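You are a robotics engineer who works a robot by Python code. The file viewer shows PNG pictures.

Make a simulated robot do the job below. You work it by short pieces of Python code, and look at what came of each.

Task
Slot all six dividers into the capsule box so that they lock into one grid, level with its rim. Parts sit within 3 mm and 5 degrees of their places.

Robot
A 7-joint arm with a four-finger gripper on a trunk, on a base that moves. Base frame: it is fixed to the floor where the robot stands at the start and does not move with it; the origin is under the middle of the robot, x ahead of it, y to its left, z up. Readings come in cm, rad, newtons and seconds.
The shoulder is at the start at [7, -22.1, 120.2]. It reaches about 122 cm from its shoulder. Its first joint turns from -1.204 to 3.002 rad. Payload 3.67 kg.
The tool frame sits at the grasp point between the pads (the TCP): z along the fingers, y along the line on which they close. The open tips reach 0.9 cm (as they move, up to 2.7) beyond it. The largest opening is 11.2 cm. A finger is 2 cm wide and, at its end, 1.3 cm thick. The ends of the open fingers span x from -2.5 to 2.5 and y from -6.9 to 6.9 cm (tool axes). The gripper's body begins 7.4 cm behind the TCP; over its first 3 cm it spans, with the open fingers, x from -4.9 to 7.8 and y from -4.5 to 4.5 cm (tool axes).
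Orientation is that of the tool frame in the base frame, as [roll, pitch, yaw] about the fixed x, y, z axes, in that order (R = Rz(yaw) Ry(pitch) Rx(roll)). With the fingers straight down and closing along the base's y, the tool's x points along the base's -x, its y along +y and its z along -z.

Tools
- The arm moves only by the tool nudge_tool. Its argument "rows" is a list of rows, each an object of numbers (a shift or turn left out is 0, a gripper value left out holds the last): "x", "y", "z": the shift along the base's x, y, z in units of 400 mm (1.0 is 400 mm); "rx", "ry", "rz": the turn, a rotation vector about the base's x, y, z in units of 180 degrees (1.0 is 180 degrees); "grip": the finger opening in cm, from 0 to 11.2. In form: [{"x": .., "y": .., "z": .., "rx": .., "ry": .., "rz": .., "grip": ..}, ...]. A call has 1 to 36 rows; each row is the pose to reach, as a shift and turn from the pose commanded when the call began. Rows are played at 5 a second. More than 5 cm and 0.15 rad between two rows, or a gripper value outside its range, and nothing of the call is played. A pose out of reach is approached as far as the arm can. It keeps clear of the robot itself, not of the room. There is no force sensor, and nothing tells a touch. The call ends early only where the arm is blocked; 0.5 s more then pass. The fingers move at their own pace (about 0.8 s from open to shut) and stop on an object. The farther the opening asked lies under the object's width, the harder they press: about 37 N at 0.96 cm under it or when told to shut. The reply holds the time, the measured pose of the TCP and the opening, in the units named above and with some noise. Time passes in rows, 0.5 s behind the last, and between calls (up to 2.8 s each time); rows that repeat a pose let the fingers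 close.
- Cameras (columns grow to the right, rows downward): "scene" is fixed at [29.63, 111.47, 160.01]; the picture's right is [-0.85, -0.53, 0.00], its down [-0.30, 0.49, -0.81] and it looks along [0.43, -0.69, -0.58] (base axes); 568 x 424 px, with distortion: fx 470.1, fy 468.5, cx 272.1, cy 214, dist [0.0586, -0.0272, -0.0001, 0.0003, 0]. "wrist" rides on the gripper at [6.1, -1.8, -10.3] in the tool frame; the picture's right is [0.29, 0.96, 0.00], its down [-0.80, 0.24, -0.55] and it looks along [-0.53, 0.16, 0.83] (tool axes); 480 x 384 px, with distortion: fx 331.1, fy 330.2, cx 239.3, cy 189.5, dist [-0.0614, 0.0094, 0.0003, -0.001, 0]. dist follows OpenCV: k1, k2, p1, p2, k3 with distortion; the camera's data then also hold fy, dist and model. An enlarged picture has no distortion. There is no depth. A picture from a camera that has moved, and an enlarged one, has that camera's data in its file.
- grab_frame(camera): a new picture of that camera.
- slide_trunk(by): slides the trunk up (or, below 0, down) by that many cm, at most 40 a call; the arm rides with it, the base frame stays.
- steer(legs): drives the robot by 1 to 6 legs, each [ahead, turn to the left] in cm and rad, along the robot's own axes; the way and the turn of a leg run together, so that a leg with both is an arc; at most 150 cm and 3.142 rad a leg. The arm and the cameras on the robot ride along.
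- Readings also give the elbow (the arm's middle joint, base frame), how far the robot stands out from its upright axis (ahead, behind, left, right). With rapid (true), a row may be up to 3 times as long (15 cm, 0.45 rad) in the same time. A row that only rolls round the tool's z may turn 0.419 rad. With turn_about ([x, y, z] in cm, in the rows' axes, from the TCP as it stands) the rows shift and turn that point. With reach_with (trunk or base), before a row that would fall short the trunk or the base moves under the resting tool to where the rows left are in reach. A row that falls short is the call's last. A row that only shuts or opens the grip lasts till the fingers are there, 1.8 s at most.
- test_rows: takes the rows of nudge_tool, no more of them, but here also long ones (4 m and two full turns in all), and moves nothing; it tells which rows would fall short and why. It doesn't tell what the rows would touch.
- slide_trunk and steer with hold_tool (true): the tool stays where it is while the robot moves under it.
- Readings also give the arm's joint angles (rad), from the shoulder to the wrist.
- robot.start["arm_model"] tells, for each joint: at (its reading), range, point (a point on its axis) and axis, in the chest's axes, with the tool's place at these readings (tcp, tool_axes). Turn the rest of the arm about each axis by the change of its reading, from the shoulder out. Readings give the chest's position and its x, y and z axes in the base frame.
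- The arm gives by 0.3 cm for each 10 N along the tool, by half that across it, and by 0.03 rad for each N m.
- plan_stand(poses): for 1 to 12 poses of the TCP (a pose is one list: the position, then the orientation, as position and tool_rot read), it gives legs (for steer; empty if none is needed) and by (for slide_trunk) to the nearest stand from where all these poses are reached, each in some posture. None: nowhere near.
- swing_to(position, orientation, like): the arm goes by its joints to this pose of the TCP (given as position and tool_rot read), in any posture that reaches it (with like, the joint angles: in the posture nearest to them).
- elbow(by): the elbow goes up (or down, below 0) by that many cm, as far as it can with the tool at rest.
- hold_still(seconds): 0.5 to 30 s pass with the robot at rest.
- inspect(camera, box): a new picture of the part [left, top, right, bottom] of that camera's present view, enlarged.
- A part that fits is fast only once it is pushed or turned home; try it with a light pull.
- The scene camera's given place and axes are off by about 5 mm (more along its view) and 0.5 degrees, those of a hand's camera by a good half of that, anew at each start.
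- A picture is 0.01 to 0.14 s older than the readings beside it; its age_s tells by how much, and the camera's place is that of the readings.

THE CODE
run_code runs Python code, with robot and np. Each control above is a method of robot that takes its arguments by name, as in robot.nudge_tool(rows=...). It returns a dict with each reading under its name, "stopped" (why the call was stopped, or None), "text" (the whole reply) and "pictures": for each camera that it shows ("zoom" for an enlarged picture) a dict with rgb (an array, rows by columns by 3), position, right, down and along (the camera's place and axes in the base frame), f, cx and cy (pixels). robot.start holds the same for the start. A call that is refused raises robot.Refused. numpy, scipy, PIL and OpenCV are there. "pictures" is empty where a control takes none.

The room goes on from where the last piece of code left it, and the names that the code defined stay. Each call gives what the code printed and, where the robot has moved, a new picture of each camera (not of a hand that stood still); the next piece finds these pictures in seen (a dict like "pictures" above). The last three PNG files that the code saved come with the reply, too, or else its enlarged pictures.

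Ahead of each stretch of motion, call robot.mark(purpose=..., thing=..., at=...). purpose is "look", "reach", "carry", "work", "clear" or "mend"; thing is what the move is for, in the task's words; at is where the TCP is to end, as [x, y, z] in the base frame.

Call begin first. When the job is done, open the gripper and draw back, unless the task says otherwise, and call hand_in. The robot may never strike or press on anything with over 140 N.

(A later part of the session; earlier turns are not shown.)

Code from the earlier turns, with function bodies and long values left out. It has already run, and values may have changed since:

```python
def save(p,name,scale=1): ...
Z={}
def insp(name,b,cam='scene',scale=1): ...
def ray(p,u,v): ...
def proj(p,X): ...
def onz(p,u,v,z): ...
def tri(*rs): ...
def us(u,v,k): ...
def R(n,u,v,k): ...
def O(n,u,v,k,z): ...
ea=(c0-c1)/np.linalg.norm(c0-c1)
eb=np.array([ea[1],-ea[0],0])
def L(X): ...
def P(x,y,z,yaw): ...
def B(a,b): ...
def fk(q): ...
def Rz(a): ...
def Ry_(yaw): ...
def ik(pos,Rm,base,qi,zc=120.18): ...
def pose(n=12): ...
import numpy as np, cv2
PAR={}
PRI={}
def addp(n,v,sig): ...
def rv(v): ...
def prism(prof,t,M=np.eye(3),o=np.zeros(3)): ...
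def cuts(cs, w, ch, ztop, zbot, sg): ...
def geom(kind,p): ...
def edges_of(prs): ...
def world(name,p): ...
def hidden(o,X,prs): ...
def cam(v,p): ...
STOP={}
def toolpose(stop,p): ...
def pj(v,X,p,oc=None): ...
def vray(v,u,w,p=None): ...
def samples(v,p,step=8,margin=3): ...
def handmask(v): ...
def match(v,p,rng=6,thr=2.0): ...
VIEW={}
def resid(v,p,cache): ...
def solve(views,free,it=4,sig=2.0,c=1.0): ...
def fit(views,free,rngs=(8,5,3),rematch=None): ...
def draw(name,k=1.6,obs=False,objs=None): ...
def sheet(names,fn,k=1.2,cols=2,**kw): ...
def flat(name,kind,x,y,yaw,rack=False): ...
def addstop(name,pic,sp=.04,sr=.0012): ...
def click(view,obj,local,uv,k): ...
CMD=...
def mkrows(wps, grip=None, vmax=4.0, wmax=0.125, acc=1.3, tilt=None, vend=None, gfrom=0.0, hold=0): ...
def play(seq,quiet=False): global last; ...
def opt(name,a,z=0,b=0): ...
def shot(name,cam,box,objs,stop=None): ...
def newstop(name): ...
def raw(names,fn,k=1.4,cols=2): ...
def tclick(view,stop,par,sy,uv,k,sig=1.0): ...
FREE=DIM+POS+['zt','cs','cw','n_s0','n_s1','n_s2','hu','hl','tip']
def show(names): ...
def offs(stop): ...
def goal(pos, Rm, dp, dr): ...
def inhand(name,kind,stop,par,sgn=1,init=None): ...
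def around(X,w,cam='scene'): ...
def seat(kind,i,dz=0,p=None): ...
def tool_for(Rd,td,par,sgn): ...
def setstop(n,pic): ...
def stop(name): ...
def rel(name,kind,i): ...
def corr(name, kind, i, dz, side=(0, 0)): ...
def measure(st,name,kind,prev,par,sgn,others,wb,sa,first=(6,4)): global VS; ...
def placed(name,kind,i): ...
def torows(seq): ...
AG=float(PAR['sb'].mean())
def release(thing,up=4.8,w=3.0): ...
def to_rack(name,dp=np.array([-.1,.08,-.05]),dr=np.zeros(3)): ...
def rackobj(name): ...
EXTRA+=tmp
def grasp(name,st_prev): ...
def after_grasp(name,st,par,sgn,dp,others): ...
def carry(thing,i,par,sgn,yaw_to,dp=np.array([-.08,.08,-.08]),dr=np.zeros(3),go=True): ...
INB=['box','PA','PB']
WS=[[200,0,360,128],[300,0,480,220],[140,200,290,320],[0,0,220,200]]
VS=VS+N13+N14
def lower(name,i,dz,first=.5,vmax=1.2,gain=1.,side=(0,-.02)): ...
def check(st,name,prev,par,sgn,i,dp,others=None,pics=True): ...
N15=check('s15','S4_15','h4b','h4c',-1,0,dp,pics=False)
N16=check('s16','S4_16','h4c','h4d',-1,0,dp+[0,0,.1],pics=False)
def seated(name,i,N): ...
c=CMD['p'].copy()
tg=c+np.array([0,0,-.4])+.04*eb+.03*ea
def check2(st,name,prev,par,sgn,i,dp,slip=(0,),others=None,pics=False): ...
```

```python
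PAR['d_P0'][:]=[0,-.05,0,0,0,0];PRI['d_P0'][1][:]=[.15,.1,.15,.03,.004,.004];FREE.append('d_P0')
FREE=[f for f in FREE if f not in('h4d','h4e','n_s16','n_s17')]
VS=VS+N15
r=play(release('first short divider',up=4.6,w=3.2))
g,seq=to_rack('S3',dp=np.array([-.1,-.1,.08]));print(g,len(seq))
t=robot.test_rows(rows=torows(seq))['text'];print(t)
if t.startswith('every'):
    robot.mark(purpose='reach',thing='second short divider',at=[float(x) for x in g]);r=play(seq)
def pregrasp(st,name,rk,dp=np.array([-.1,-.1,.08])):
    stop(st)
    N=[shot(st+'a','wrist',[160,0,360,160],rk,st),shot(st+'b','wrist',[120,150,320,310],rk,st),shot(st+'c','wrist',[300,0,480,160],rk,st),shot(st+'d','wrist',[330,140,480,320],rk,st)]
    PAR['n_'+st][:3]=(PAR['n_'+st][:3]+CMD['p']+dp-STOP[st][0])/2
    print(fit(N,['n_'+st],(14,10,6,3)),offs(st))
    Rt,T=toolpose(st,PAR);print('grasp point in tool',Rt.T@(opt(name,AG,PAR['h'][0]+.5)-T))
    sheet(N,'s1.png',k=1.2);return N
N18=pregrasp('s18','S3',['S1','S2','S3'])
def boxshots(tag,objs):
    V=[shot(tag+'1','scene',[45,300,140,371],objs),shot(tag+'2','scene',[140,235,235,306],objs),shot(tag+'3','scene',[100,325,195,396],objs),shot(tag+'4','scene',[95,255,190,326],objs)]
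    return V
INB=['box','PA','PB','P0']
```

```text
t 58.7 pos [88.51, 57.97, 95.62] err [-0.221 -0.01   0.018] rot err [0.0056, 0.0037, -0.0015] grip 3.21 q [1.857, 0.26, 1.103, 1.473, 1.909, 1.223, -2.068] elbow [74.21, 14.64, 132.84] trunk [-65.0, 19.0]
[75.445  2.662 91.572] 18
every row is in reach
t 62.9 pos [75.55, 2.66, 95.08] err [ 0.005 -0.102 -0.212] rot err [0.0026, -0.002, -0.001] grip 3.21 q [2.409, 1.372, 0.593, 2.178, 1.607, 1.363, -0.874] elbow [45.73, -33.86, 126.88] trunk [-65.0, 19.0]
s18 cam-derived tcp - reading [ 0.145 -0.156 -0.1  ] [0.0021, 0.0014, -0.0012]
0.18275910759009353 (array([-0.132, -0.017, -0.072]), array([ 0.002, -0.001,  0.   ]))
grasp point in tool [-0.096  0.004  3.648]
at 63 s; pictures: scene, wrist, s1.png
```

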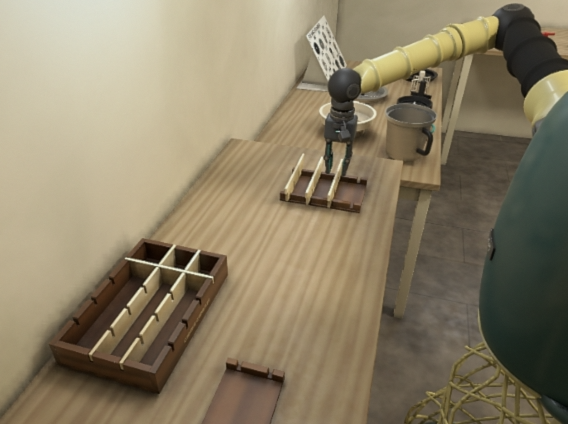

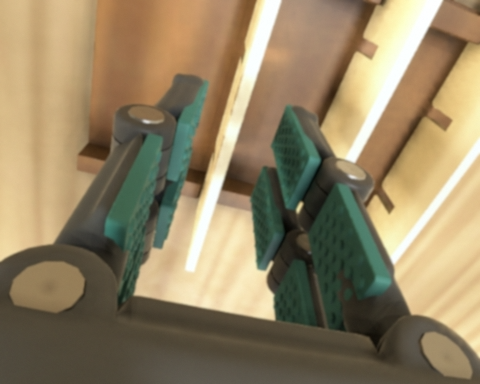

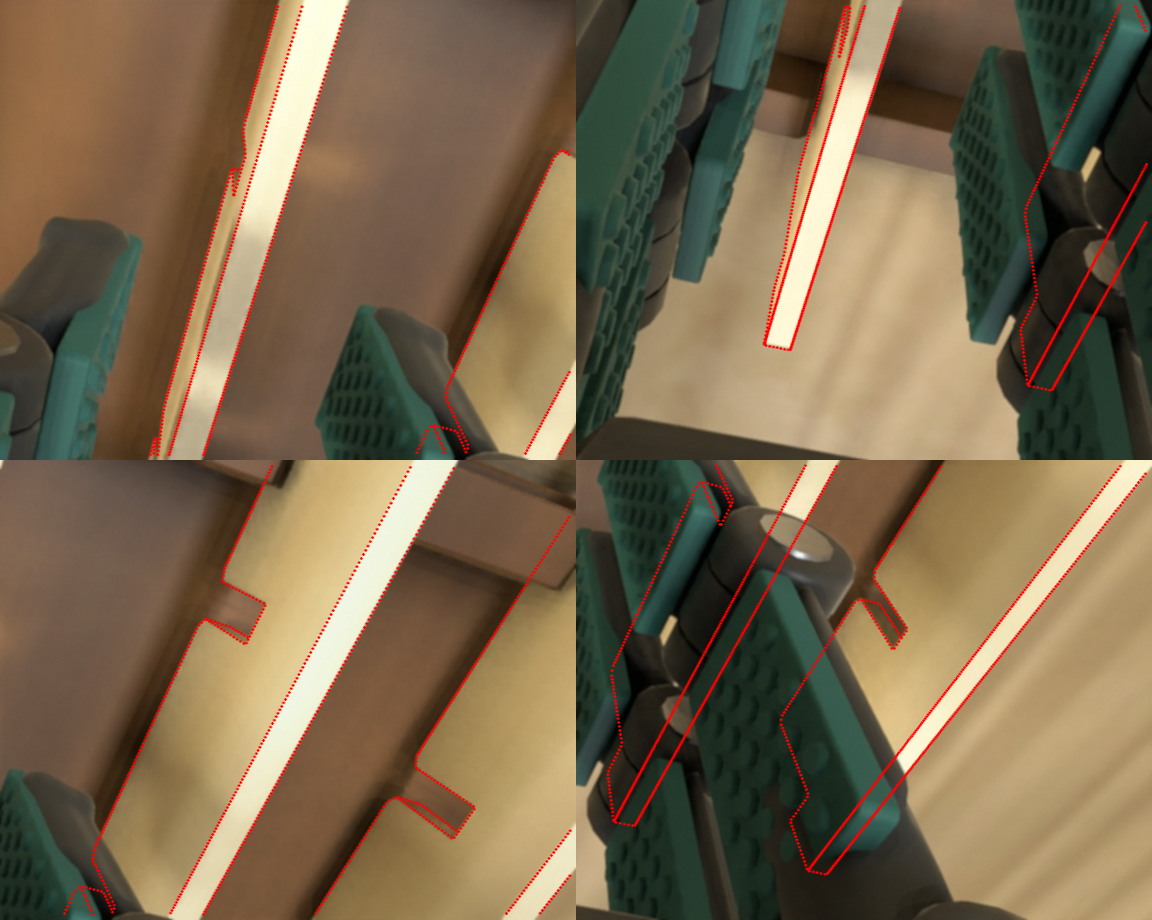

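```python
def boxstate(tag,shorts):
    global INB
    names=[]
    for nm,kind,i in [('PA','long',1),('PB','long',0)]+[('P%d'%i,'short',i) for i in shorts]:
        placed(nm+tag,kind,i);PRI['d_'+nm+tag][1][:]=[.1,.06,.1,.015,.003,.003];names.append(nm+tag)
    INB=['box']+names;V=boxshots('bx'+tag,INB);old=PAR['p_box'].copy()
    m=fit(V,['p_box']+['d_'+n for n in names],(4,3,3));print('box moved',np.round(PAR['p_box']-old,4).tolist(),m)
    for n in names: print(n,np.round(PAR['d_'+n],4).tolist())
    sheet(V,'s2.png',k=1.2);return V
V=boxstate('a',[0])
dp=grasp('S3','s18')
N19=after_grasp('S3','s19','h3',1,dp,['S1','S2'])
```

```text
box moved [-0.0055, -0.0102, -0.0006] 0.13589375913525337
PAa [-0.0408, 0.0251, 0.0165, -0.0011, -0.0001, -0.0003]
PBa [-0.0273, 0.0151, 0.0369, -0.0018, -0.0005, -0.0022]
P0a [-0.0008, -0.0163, 0.0343, -0.0013, -0.0001, -0.0004]
t 65.1 pos [75.37, 2.77, 91.55] err [-0.207  0.092 -0.094] rot err [0.0044, -0.0009, -0.0009] grip 0.58 q [2.354, 1.353, 0.564, 2.169, 1.566, 1.29, -0.864] elbow [46.41, -33.32, 127.05] trunk [-65.0, 19.0]
s19 cam-derived tcp - reading [-0.05  -0.106  0.081] [0.0038, -0.0011, -0.0011]
0.16362790065497207
(array([-0.072,  0.073, -0.034]), array([ 0.004,  0.   , -0.   ]))
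h3 [0.8694, 0.0198, 5.5321, -0.0046, 0.0071, -0.0008] [0.0369, 0.0065, 0.0509, 0.0012, 0.0052, 0.0008]
at 65 s; pictures: scene, wrist, s2.png, s1.png
```

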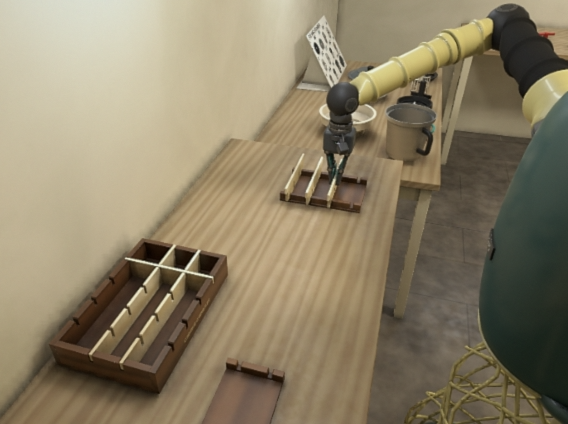

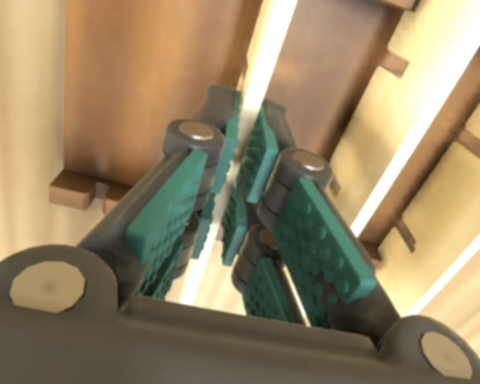

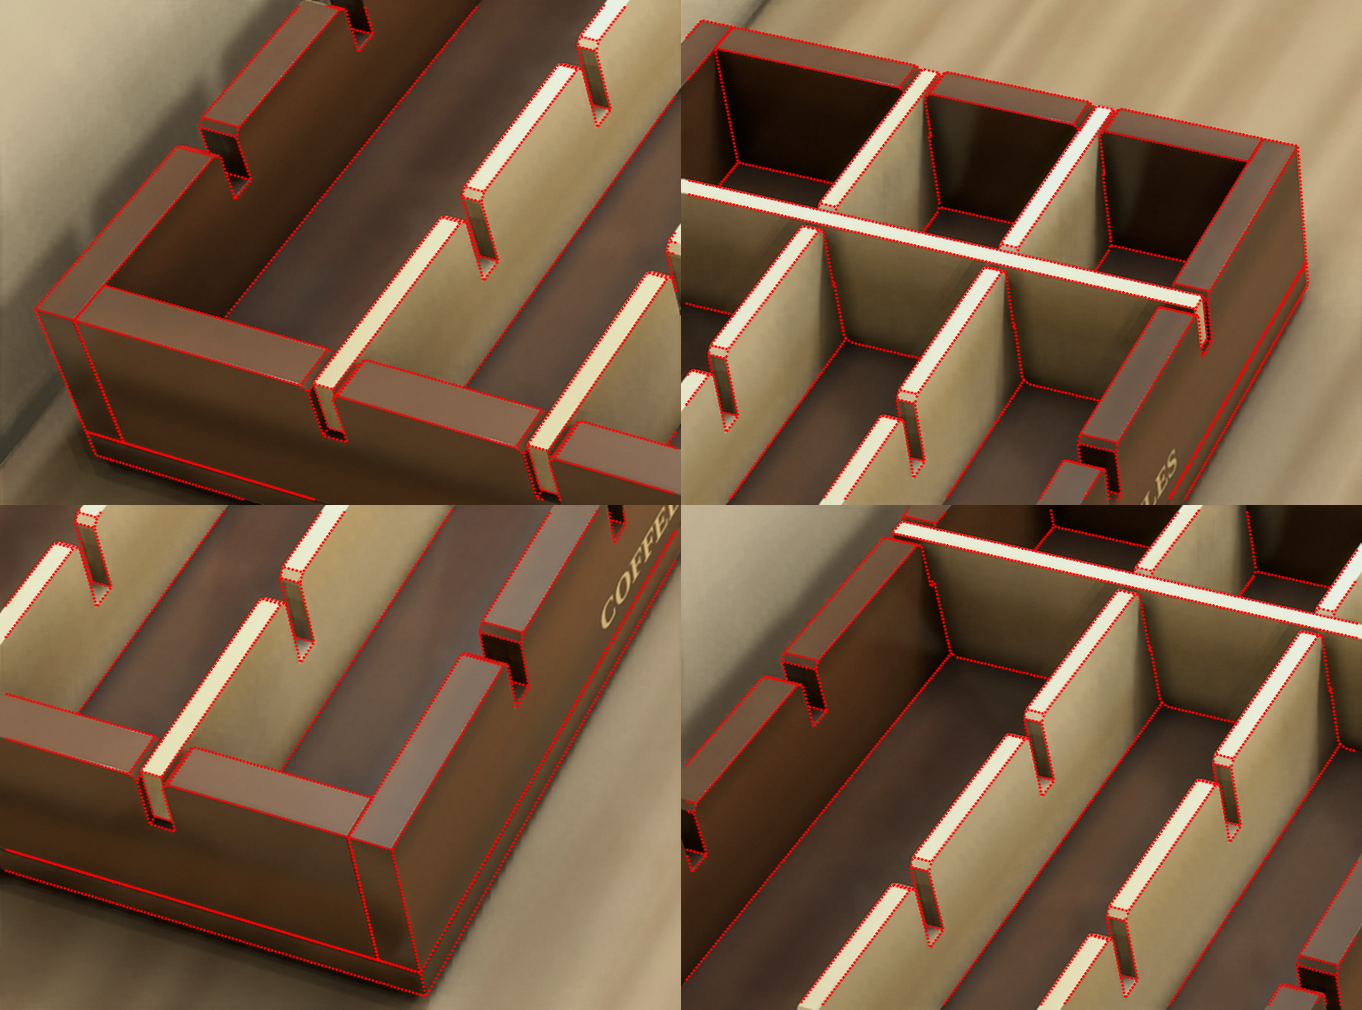

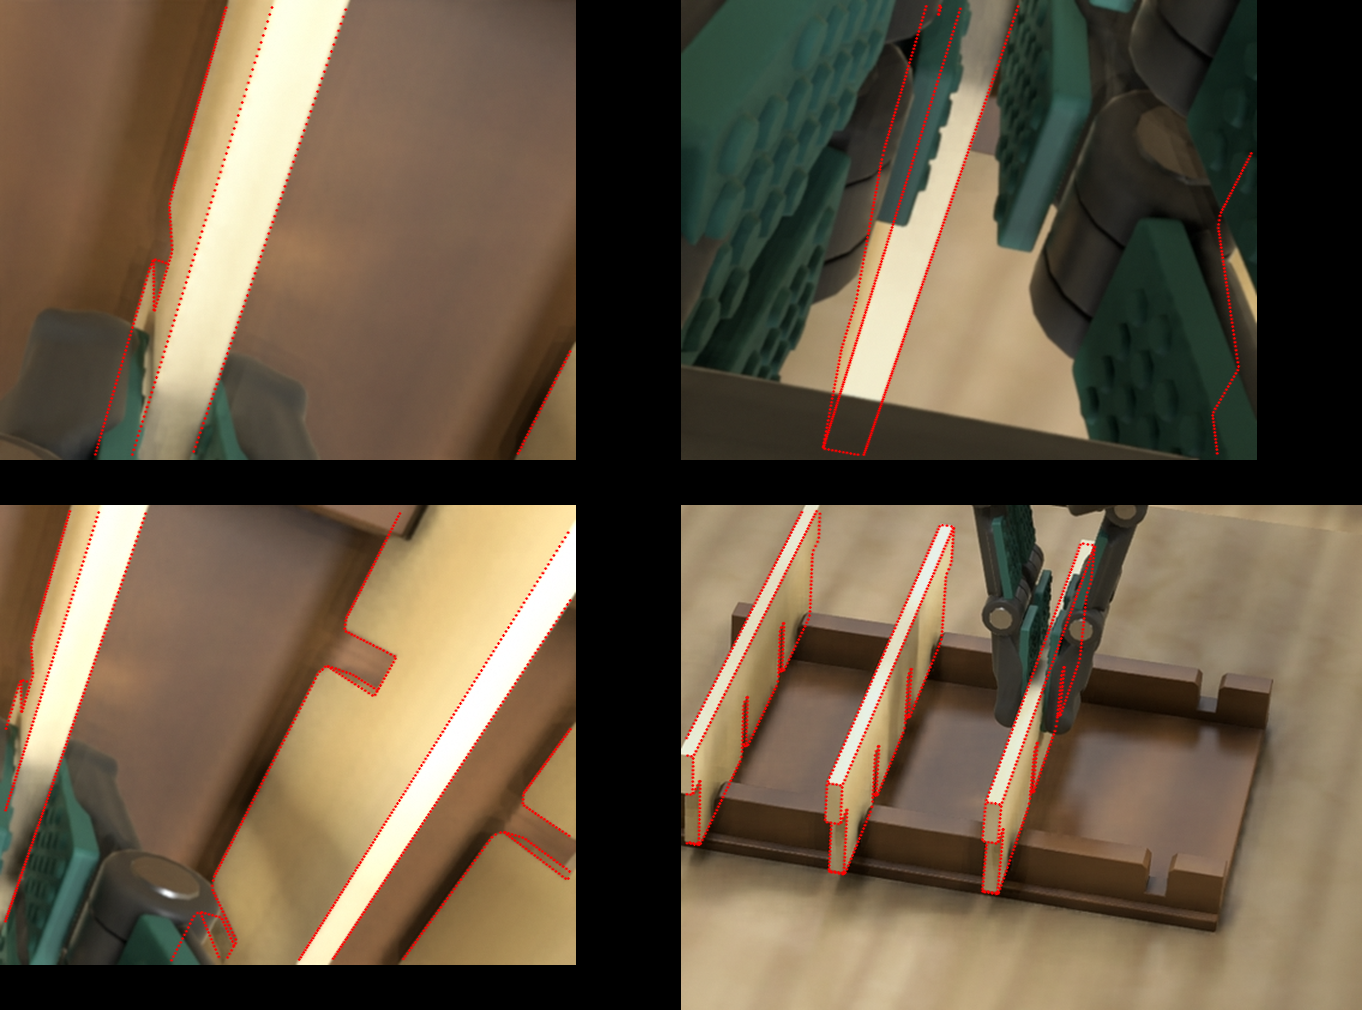

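```python
PAR['h3'][4]=0;PAR['h3'][3]=-.003
dp=carry('second short divider',1,'h3',1,14,dp=np.array([-.1,.13,0]),dr=np.array([.001,0,-.002]))
def hover(st,name,prev,par,sgn,i,dp):
    N=measure(st,name,'short',prev,par,sgn,INB,WS,[-6,6])
    PAR['n_'+st][:3]=(PAR['n_'+st][:3]+CMD['p']+dp-STOP[st][0])/2
    a=fit(N[:4],['n_'+st],(16,12,8,5));b=fit(N,['n_'+st,par,prev],(8,5,3,3));print('fit',a,b,offs(st));rel(name,'short',i);show([par])
    sheet(N[:4],'s1.png',k=1.2);sheet(N[4:],'s2.png',k=1.3);return N
if dp is not None: N20=hover('s20','S3_20','h3','h3b',1,1,dp)
```

```text
[87.209 64.423 97.327] 14.242896001285645 22 every row is in reach
t 69.8 pos [87.28, 64.41, 97.21] err [ 0.071 -0.013 -0.117] rot err [-0.0017, -0.0038, -0.0026] grip 0.58 q [1.991, 0.066, 0.909, 1.384, 2.164, 1.098, 1.016] elbow [70.86, 23.86, 139.32] trunk [-65.0, 19.0]
s20 cam-derived tcp - reading [-0.34  -0.267 -0.096] [0.0044, -0.0001, 0.0004]
fit 0.2252348021061076 0.21002485710269134 (array([-0.146,  0.021, -0.152]), array([ 0.   , -0.003, -0.002]))
  a=-9.4 bottom [-0.084 -0.1    5.54 ]  top [-0.089 -0.086  5.54 ]
  a=0.0 bottom [-0.084 -0.102  5.551]  top [-0.09  -0.088  5.551]
  a=9.4 bottom [-0.084 -0.105  5.563]  top [-0.09  -0.091  5.563]
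h3b [0.8437, 0.0197, 5.491, -0.0043, -0.0012, -0.0008] [0.0115, 0.0051, 0.016, 0.0011, 0.0016, 0.0005]
at 70 s; pictures: scene, wrist, s1.png, s2.png
```

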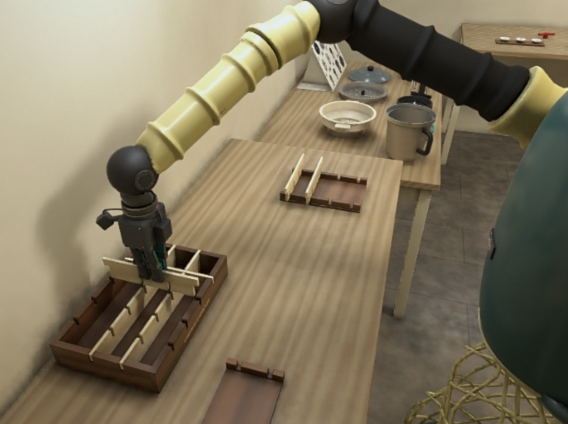

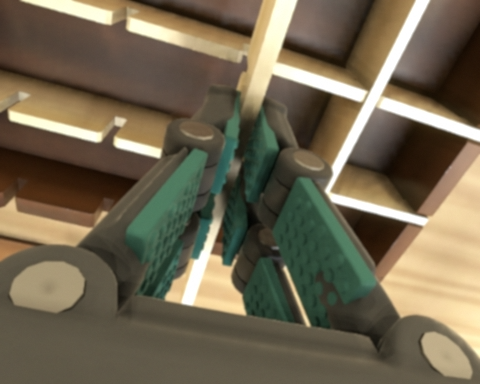

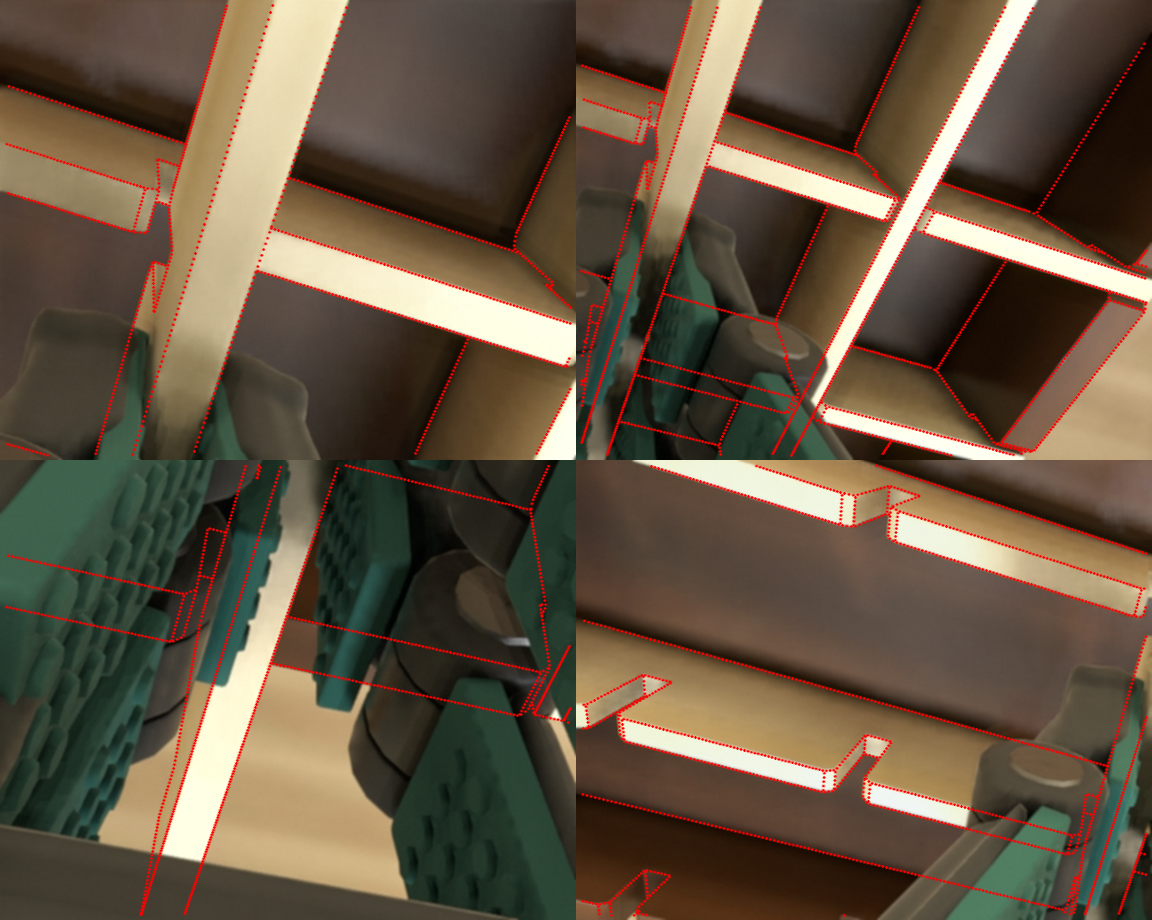

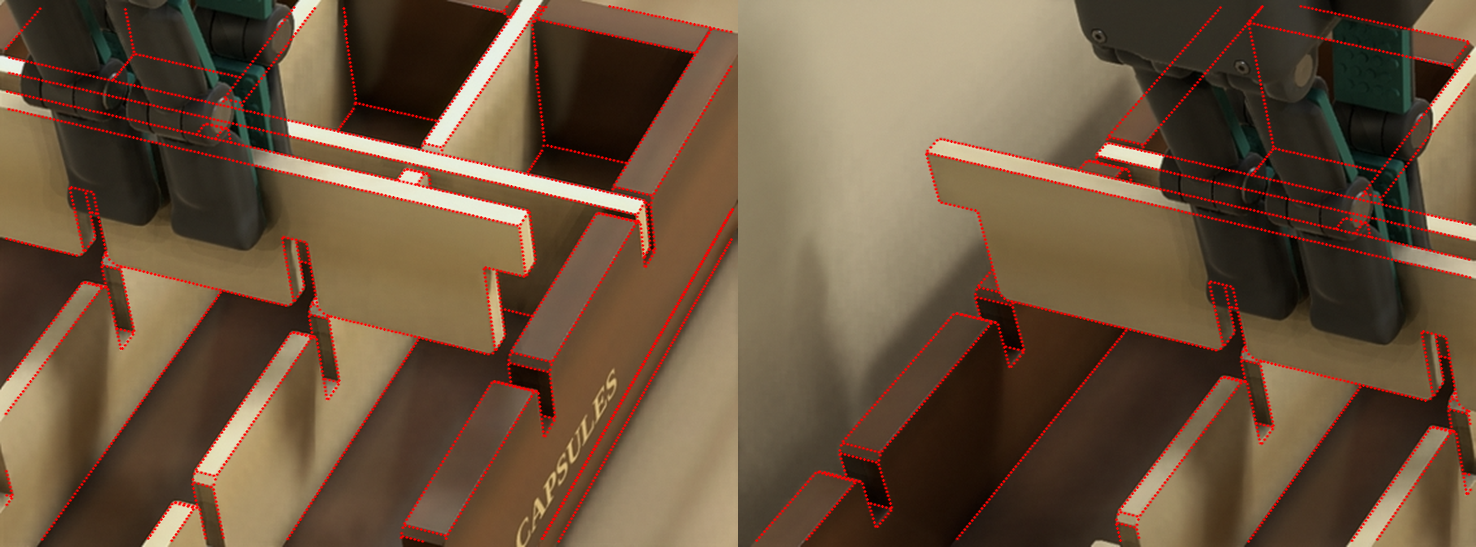

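```python
SIDE=(-.02,-.025)
dp=offs('s20')[0]
lower('S3_20',1,2.85,gain=.75,side=SIDE)
N21=check2('s21','S3_21','h3b','h3c',1,1,dp)
```

```text
step [ 0.04   0.058 -2.7  ] 14.25225715580942 [ 0.004  0.003 -0.   ]
t 71.2 pos [87.19, 64.56, 94.59] err [-0.058  0.079 -0.037] rot err [-0.0038, -0.0024, -0.0057] grip 0.58 q [1.962, 0.059, 0.897, 1.381, 2.149, 1.073, 1.023] elbow [71.37, 23.94, 137.71] trunk [-65.0, 19.0]
s21 cam-derived tcp - reading [-0.203 -0.166 -0.015] [0.0042, 0.001, -0.0023]
  slip init 0 -> 0.016 score 495
fit 0.2116899974125894 0.2052434116379377 (array([-0.206,  0.008, -0.06 ]), array([-0.001, -0.004, -0.004]))
  a=-9.4 bottom [-0.087 -0.023  2.951]  top [-0.092 -0.021  2.951]
  a=0.0 bottom [-0.087 -0.042  2.959]  top [-0.092 -0.04   2.959]
  a=9.4 bottom [-0.087 -0.061  2.966]  top [-0.092 -0.059  2.966]
h3c [0.851, 0.0162, 5.4752, -0.0037, -0.0011, -0.0003] [0.0143, 0.0051, 0.0139, 0.0011, 0.0017, 0.0004]
at 71 s; pictures: scene, wrist, s2.png
```

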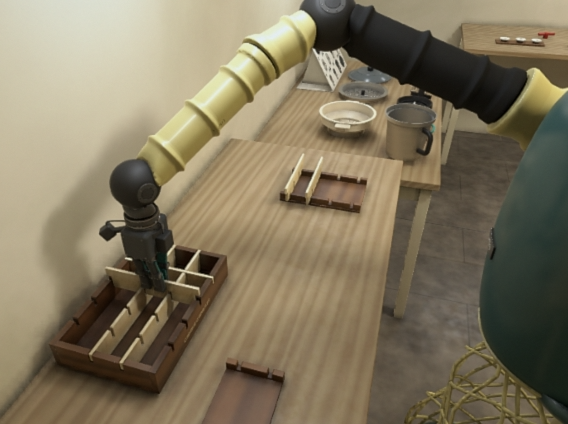

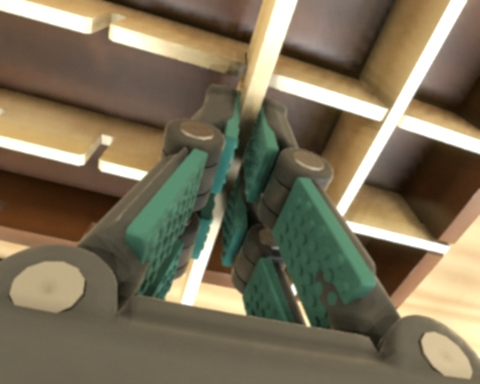

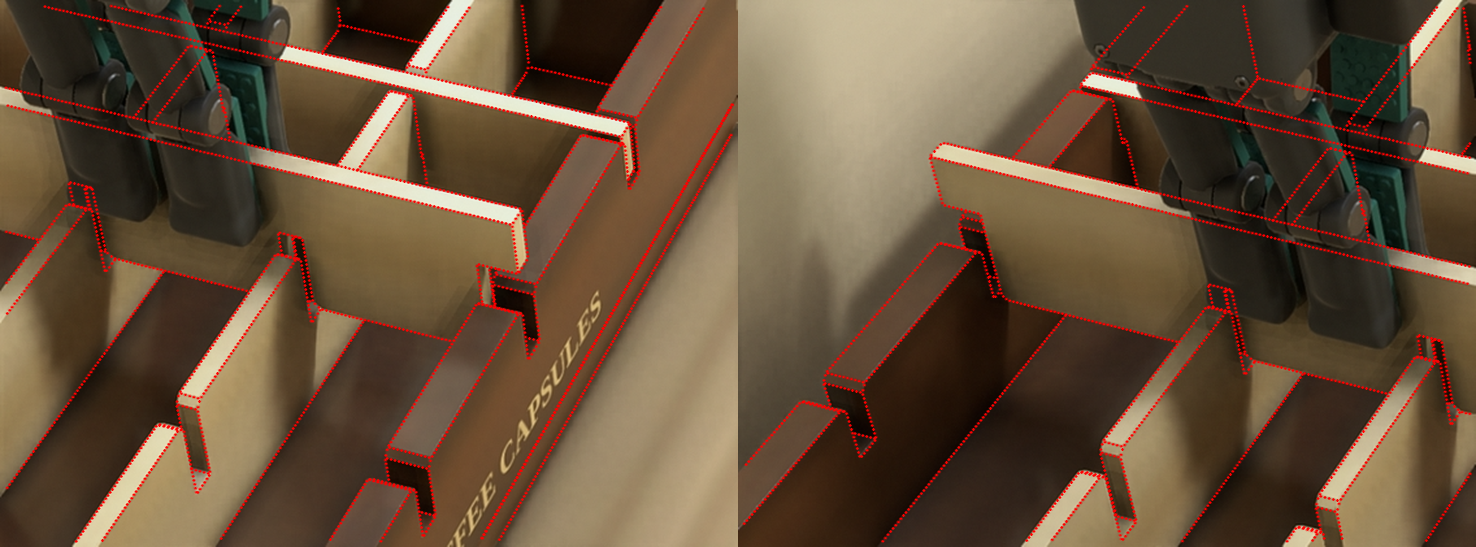

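```python
dp=offs('s21')[0]
lower('S3_21',1,-.25,first=.3,vmax=.5,gain=1.,side=(0.01,-.025))
N22=check2('s22','S3_22','h3c','h3d',1,1,dp+[0,0,.2],slip=(0,.2,.4))
```

```text
step [ 0.096  0.038 -3.208] 14.32235122886244 [ 0.004  0.003 -0.   ]
t 72.9 pos [87.24, 64.68, 91.66] err [-0.104  0.161  0.241] rot err [-0.0046, -0.0045, -0.003] grip 0.58 q [1.927, 0.047, 0.883, 1.365, 2.129, 1.049, 1.025] elbow [71.82, 25.34, 136.06] trunk [-65.0, 19.0]
s22 cam-derived tcp - reading [-0.194 -0.245 -0.043] [0.0026, 0.0011, -0.0018]
  slip init 0 -> -0.022 score 337
  slip init 0.2 -> -0.022 score 337
  slip init 0.4 -> 0.128 score 301
fit 0.296139571186391 0.26499219586874356 (array([-0.209,  0.06 ,  0.165]), array([-0.001, -0.004, -0.004]))
  a=-9.4 bottom [ 0.086  0.065 -0.029]  top [ 0.095  0.027 -0.029]
  a=0.0 bottom [ 0.086  0.045 -0.047]  top [ 0.095  0.008 -0.048]
  a=9.4 bottom [ 0.085  0.026 -0.066]  top [ 0.095 -0.012 -0.066]
h3d [0.9176, -0.0045, 5.4971, 0.004, -0.0029, 0.0011] [0.0308, 0.0176, 0.0147, 0.0036, 0.002, 0.0005]
at 73 s; pictures: scene, wrist, s2.png
```

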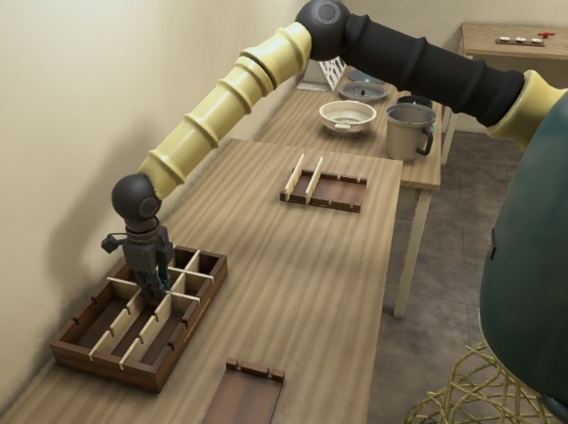

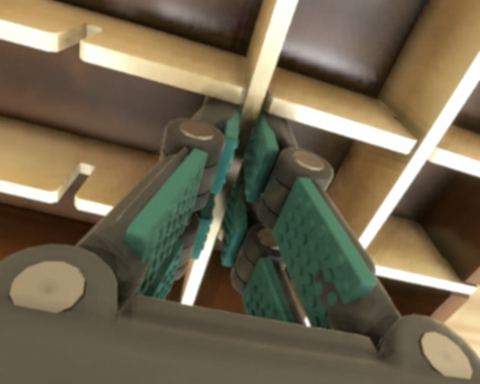

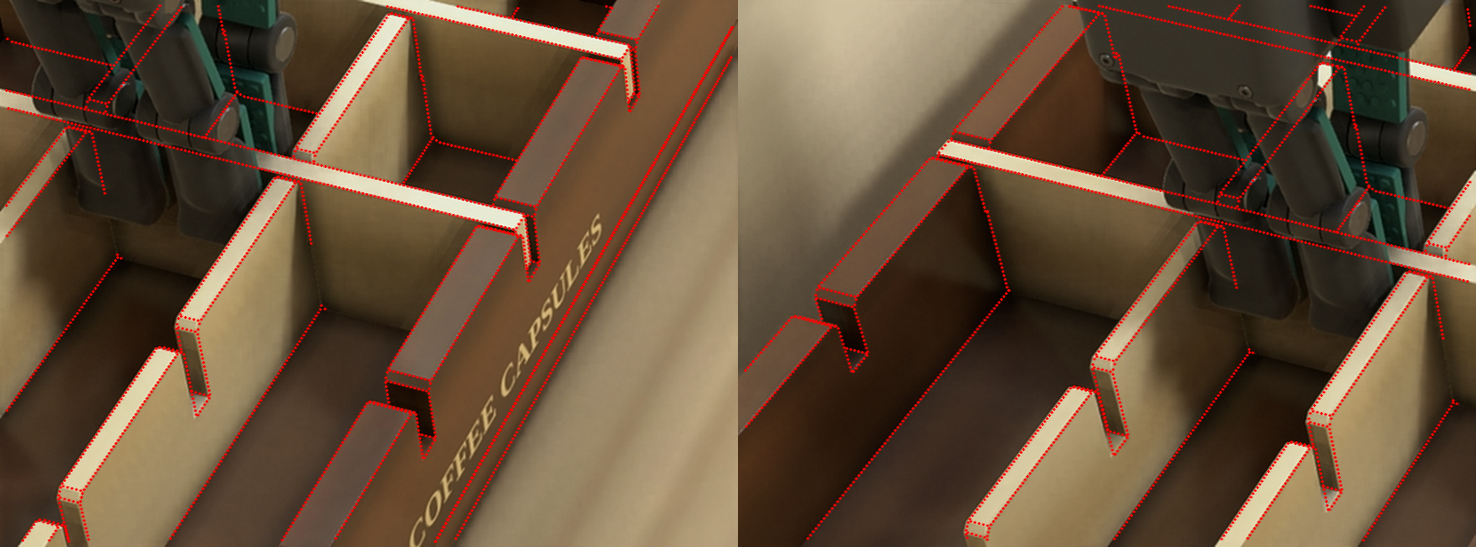

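```python
r=play(release('second short divider',up=4.6,w=3.2))
g,seq=to_rack('S2',dp=np.array([-.11,0,-.03]),dr=np.array([.002,-.001,0]));print(g,len(seq))
t=robot.test_rows(rows=torows(seq))['text'];print(t)
if t.startswith('every'):
    robot.mark(purpose='reach',thing='third short divider',at=[float(x) for x in g]);r=play(seq)
    N23=pregrasp('s23','S2',['S1','S2'],dp=np.array([-.11,0,-.03]))
    V=boxstate('b',[0,1])
```

```text
t 75.1 pos [87.18, 64.53, 96.0] err [-0.164  0.011 -0.019] rot err [0.0032, 0.0016, -0.004] grip 3.19 q [1.977, 0.063, 0.901, 1.379, 2.168, 1.082, 1.009] elbow [71.2, 24.23, 138.77] trunk [-65.0, 19.0]
[80.745  6.342 91.572] 18
every row is in reach
t 79.9 pos [80.85, 6.53, 95.57] err [-0.005  0.188  0.168] rot err [0.0004, 0.0012, -0.0053] grip 3.19 q [2.292, 1.201, 0.66, 2.066, 1.684, 1.264, -0.864] elbow [51.5, -29.28, 131.69] trunk [-65.0, 19.0]
s23 cam-derived tcp - reading [-0.005 -0.255  0.051] [0.0029, 0.0027, -0.0029]
0.1927397108708695 (array([-0.141,  0.124,  0.105]), array([ 0.001,  0.002, -0.003]))
grasp point in tool [-0.126  0.012  3.935]
box moved [0.0007, 0.0004, 0.0] 0.13372980784032756
PAb [0.0169, -0.0074, 0.0187, -0.0011, 0.0002, 0.0007]
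PBb [0.0264, -0.0198, 0.0347, -0.002, -0.0001, -0.0003]
P0b [-0.0027, -0.0144, 0.0285, -0.0018, -0.0, -0.0004]
P1b [0.0799, 0.0276, -0.0154, -0.0007, -0.0002, -0.0003]
at 80 s; pictures: scene, wrist, s1.png, s2.png
```

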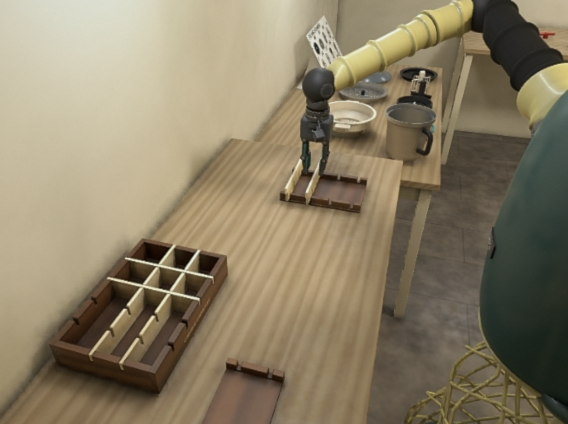

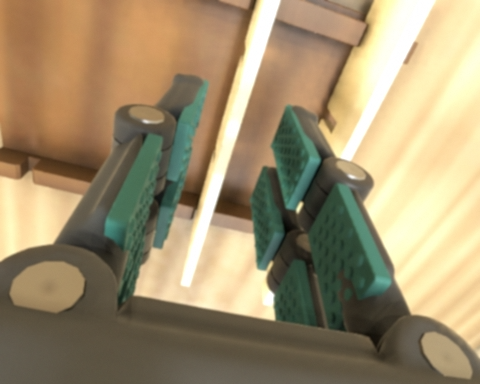

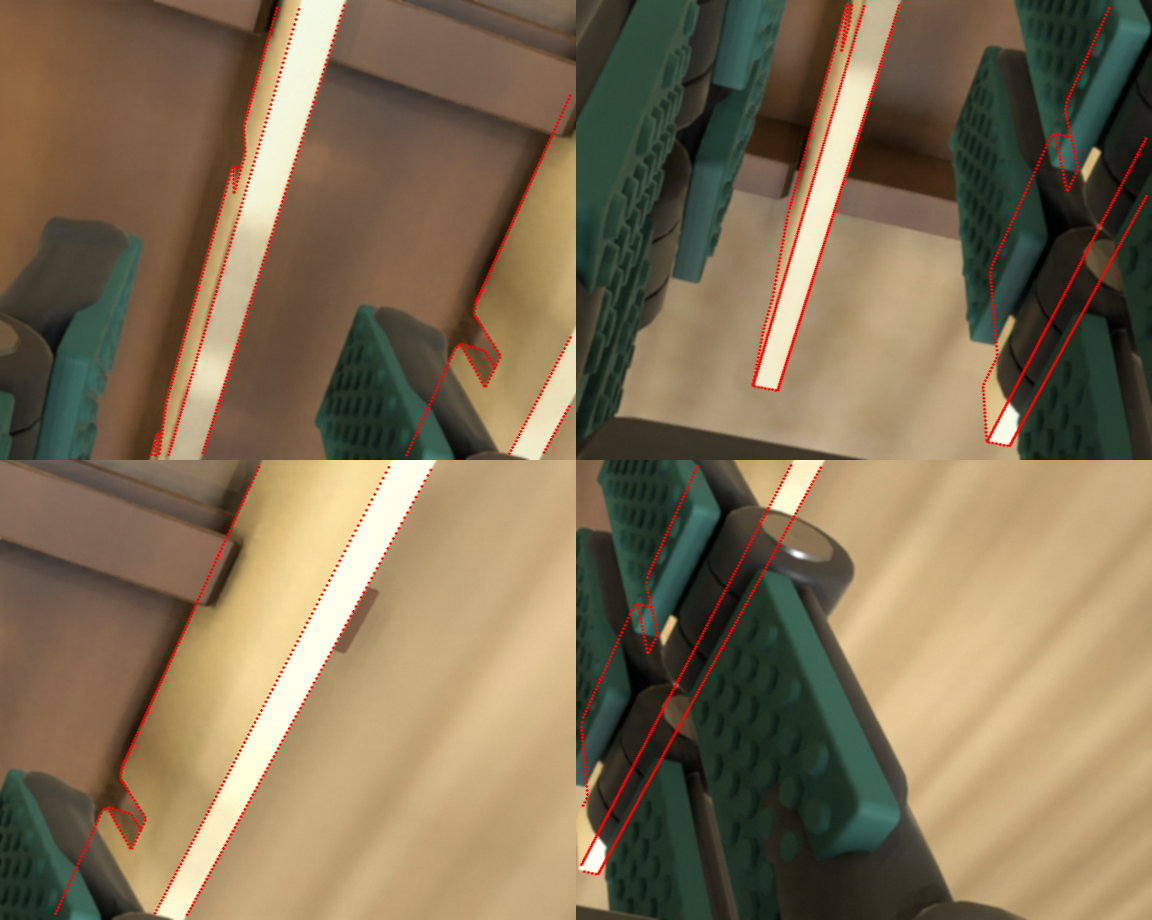

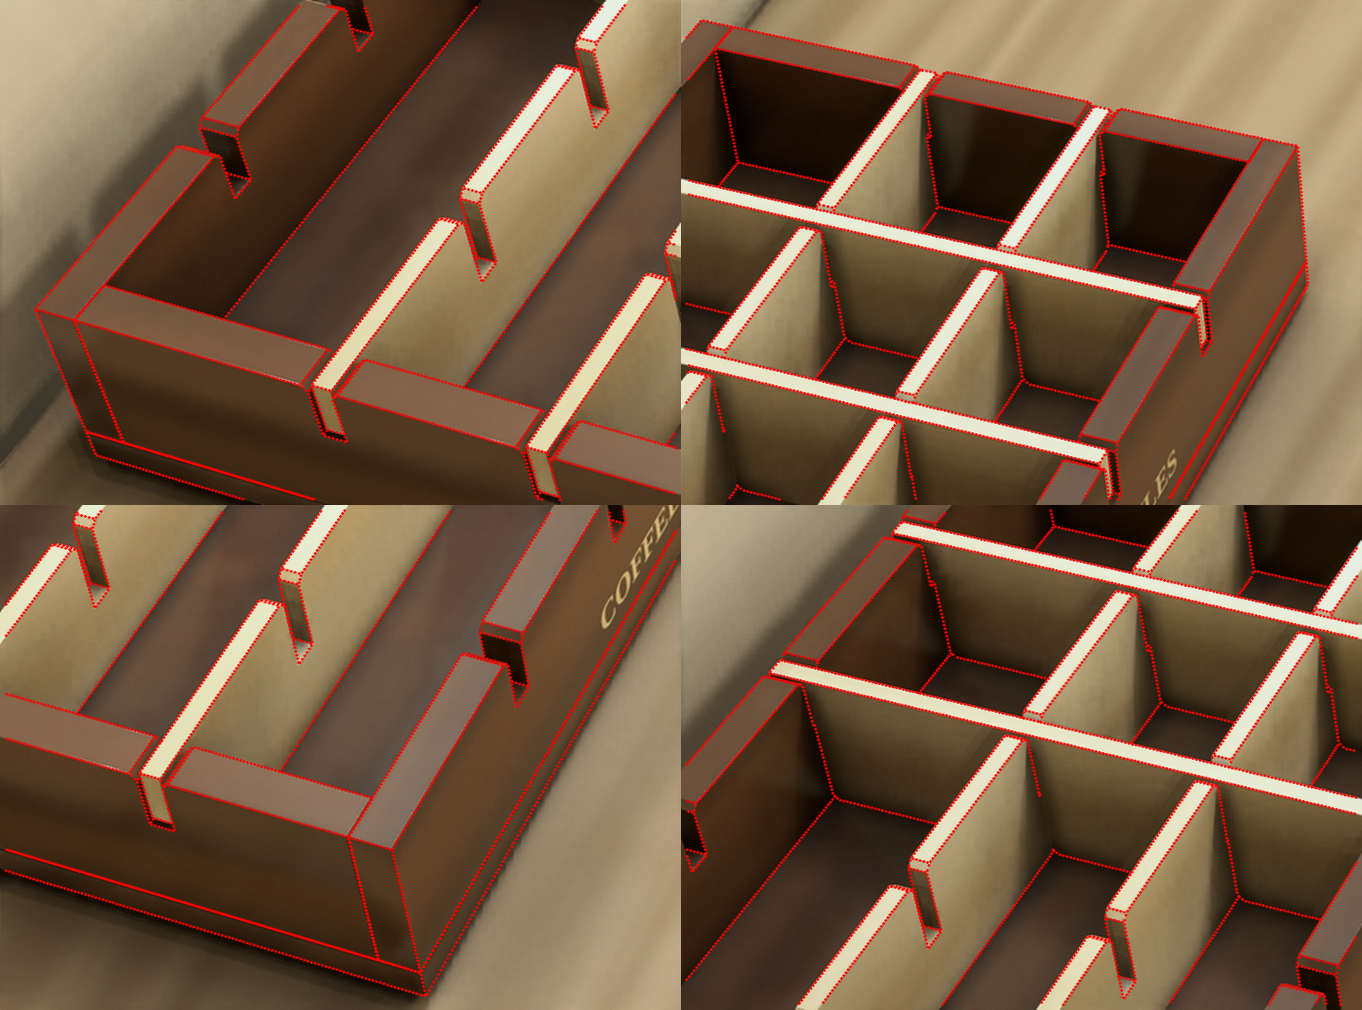

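```python
dp=grasp('S2','s23')
N24=after_grasp('S2','s24','h2',-1,dp,['S1'])
```

```text
t 81.7 pos [80.66, 6.17, 91.53] err [-0.227 -0.048  0.063] rot err [-0.001, -0.0028, -0.0006] grip 0.59 q [2.238, 1.192, 0.634, 2.065, 1.63, 1.196, -0.857] elbow [52.63, -28.76, 131.0] trunk [-65.0, 19.0]
s24 cam-derived tcp - reading [-0.064 -0.241 -0.1  ] [0.0028, 0.0005, -0.0032]
0.16597009324108705
(array([-0.256, -0.002,  0.161]), array([-0.001, -0.002,  0.002]))
h2 [-0.7106, 0.0127, 5.5357, -0.0046, 0.0125, 0.0004] [0.0366, 0.008, 0.0604, 0.0014, 0.0062, 0.0009]
at 82 s; pictures: scene, wrist, s1.png
```

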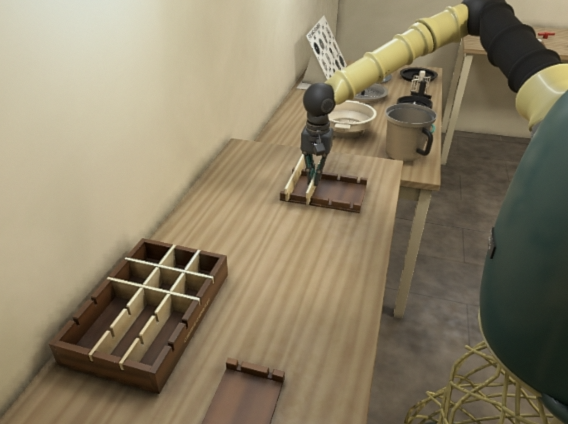

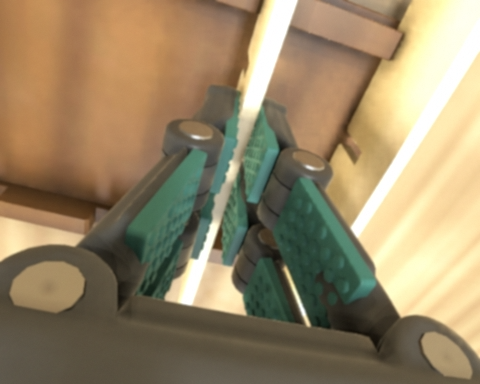

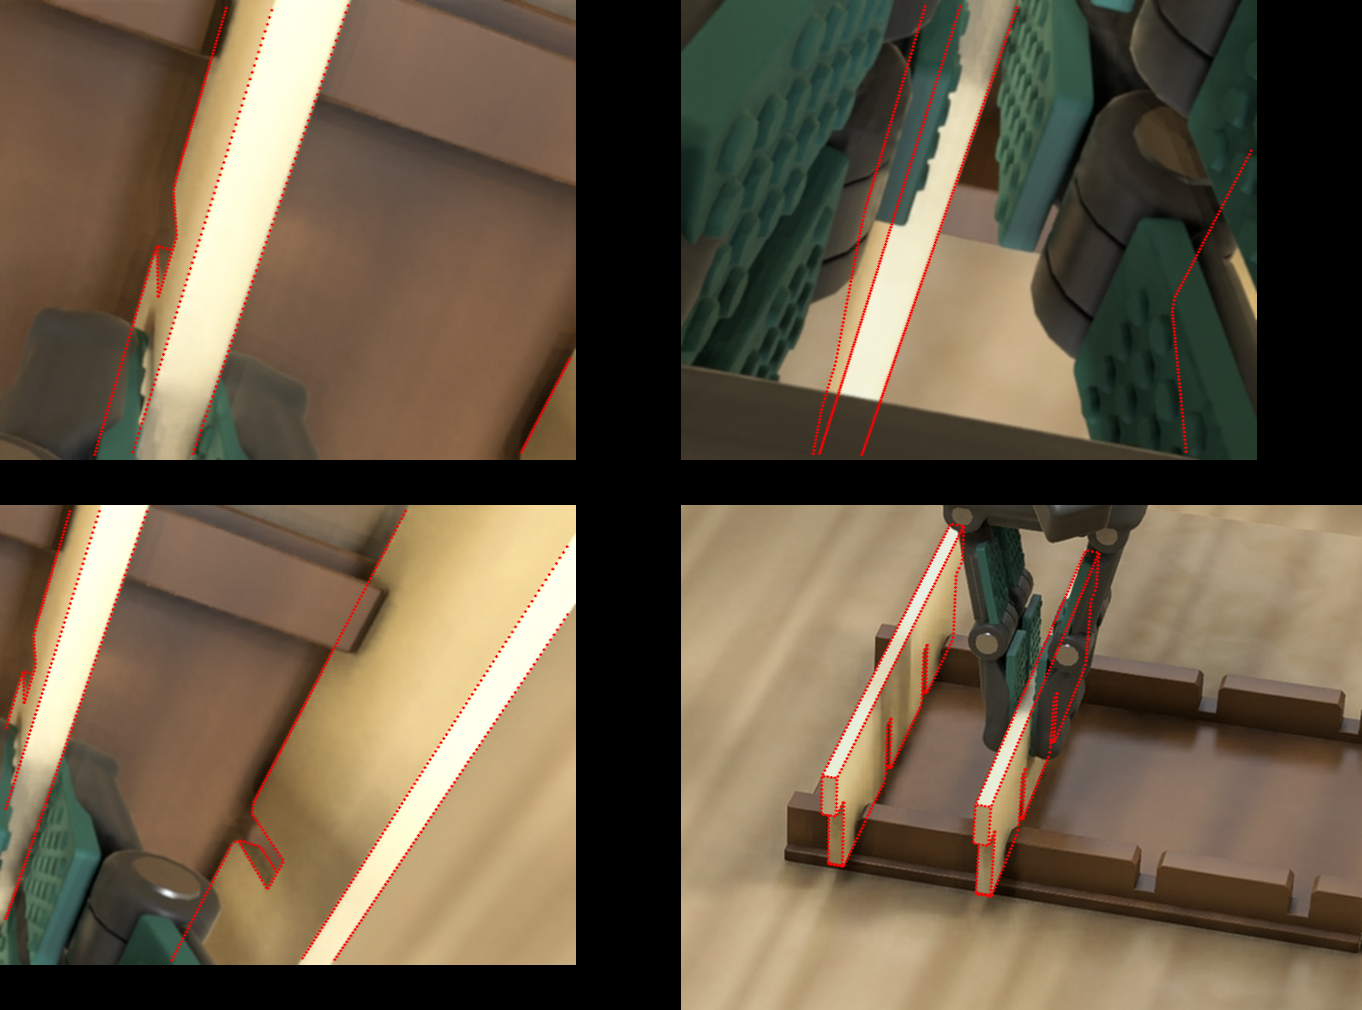

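```python
PAR['h2'][4]=0;PAR['h2'][3]=-.004;PAR['h2'][0]-=.03;PAR['h2'][2]-=.03
dp=carry('third short divider',2,'h2',-1,194,dp=np.array([-.12,.13,0]),dr=np.array([.001,-.001,-.002]))
if dp is not None: N25=hover('s25','S2_25','h2','h2b',-1,2,dp)
```

```text
[85.828 70.497 97.301] 194.31842767584413 22 every row is in reach
t 87.0 pos [85.61, 70.45, 97.31] err [-0.218 -0.047  0.009] rot err [-0.0003, -0.0024, 0.0017] grip 0.59 q [1.827, 0.044, 1.164, 1.279, 1.941, 1.286, -2.03] elbow [72.74, 25.82, 131.68] trunk [-65.0, 19.0]
s25 cam-derived tcp - reading [-0.259  0.038 -0.101] [0.0028, 0.0017, -0.0024]
fit 0.3324357125226343 0.24711144334761287 (array([-0.195,  0.11 ,  0.008]), array([ 0.   , -0.002,  0.003]))
  a=-9.4 bottom [-0.024 -0.073  5.677]  top [-0.01  -0.053  5.677]
  a=0.0 bottom [-0.024 -0.009  5.65 ]  top [-0.01   0.011  5.65 ]
  a=9.4 bottom [-0.024  0.056  5.624]  top [-0.01   0.075  5.624]
h2b [-0.7872, 0.0065, 5.5241, -0.0011, 0.004, -0.0009] [0.012, 0.0048, 0.0128, 0.0011, 0.0013, 0.0004]
at 87 s; pictures: scene, wrist, s1.png, s2.png
```

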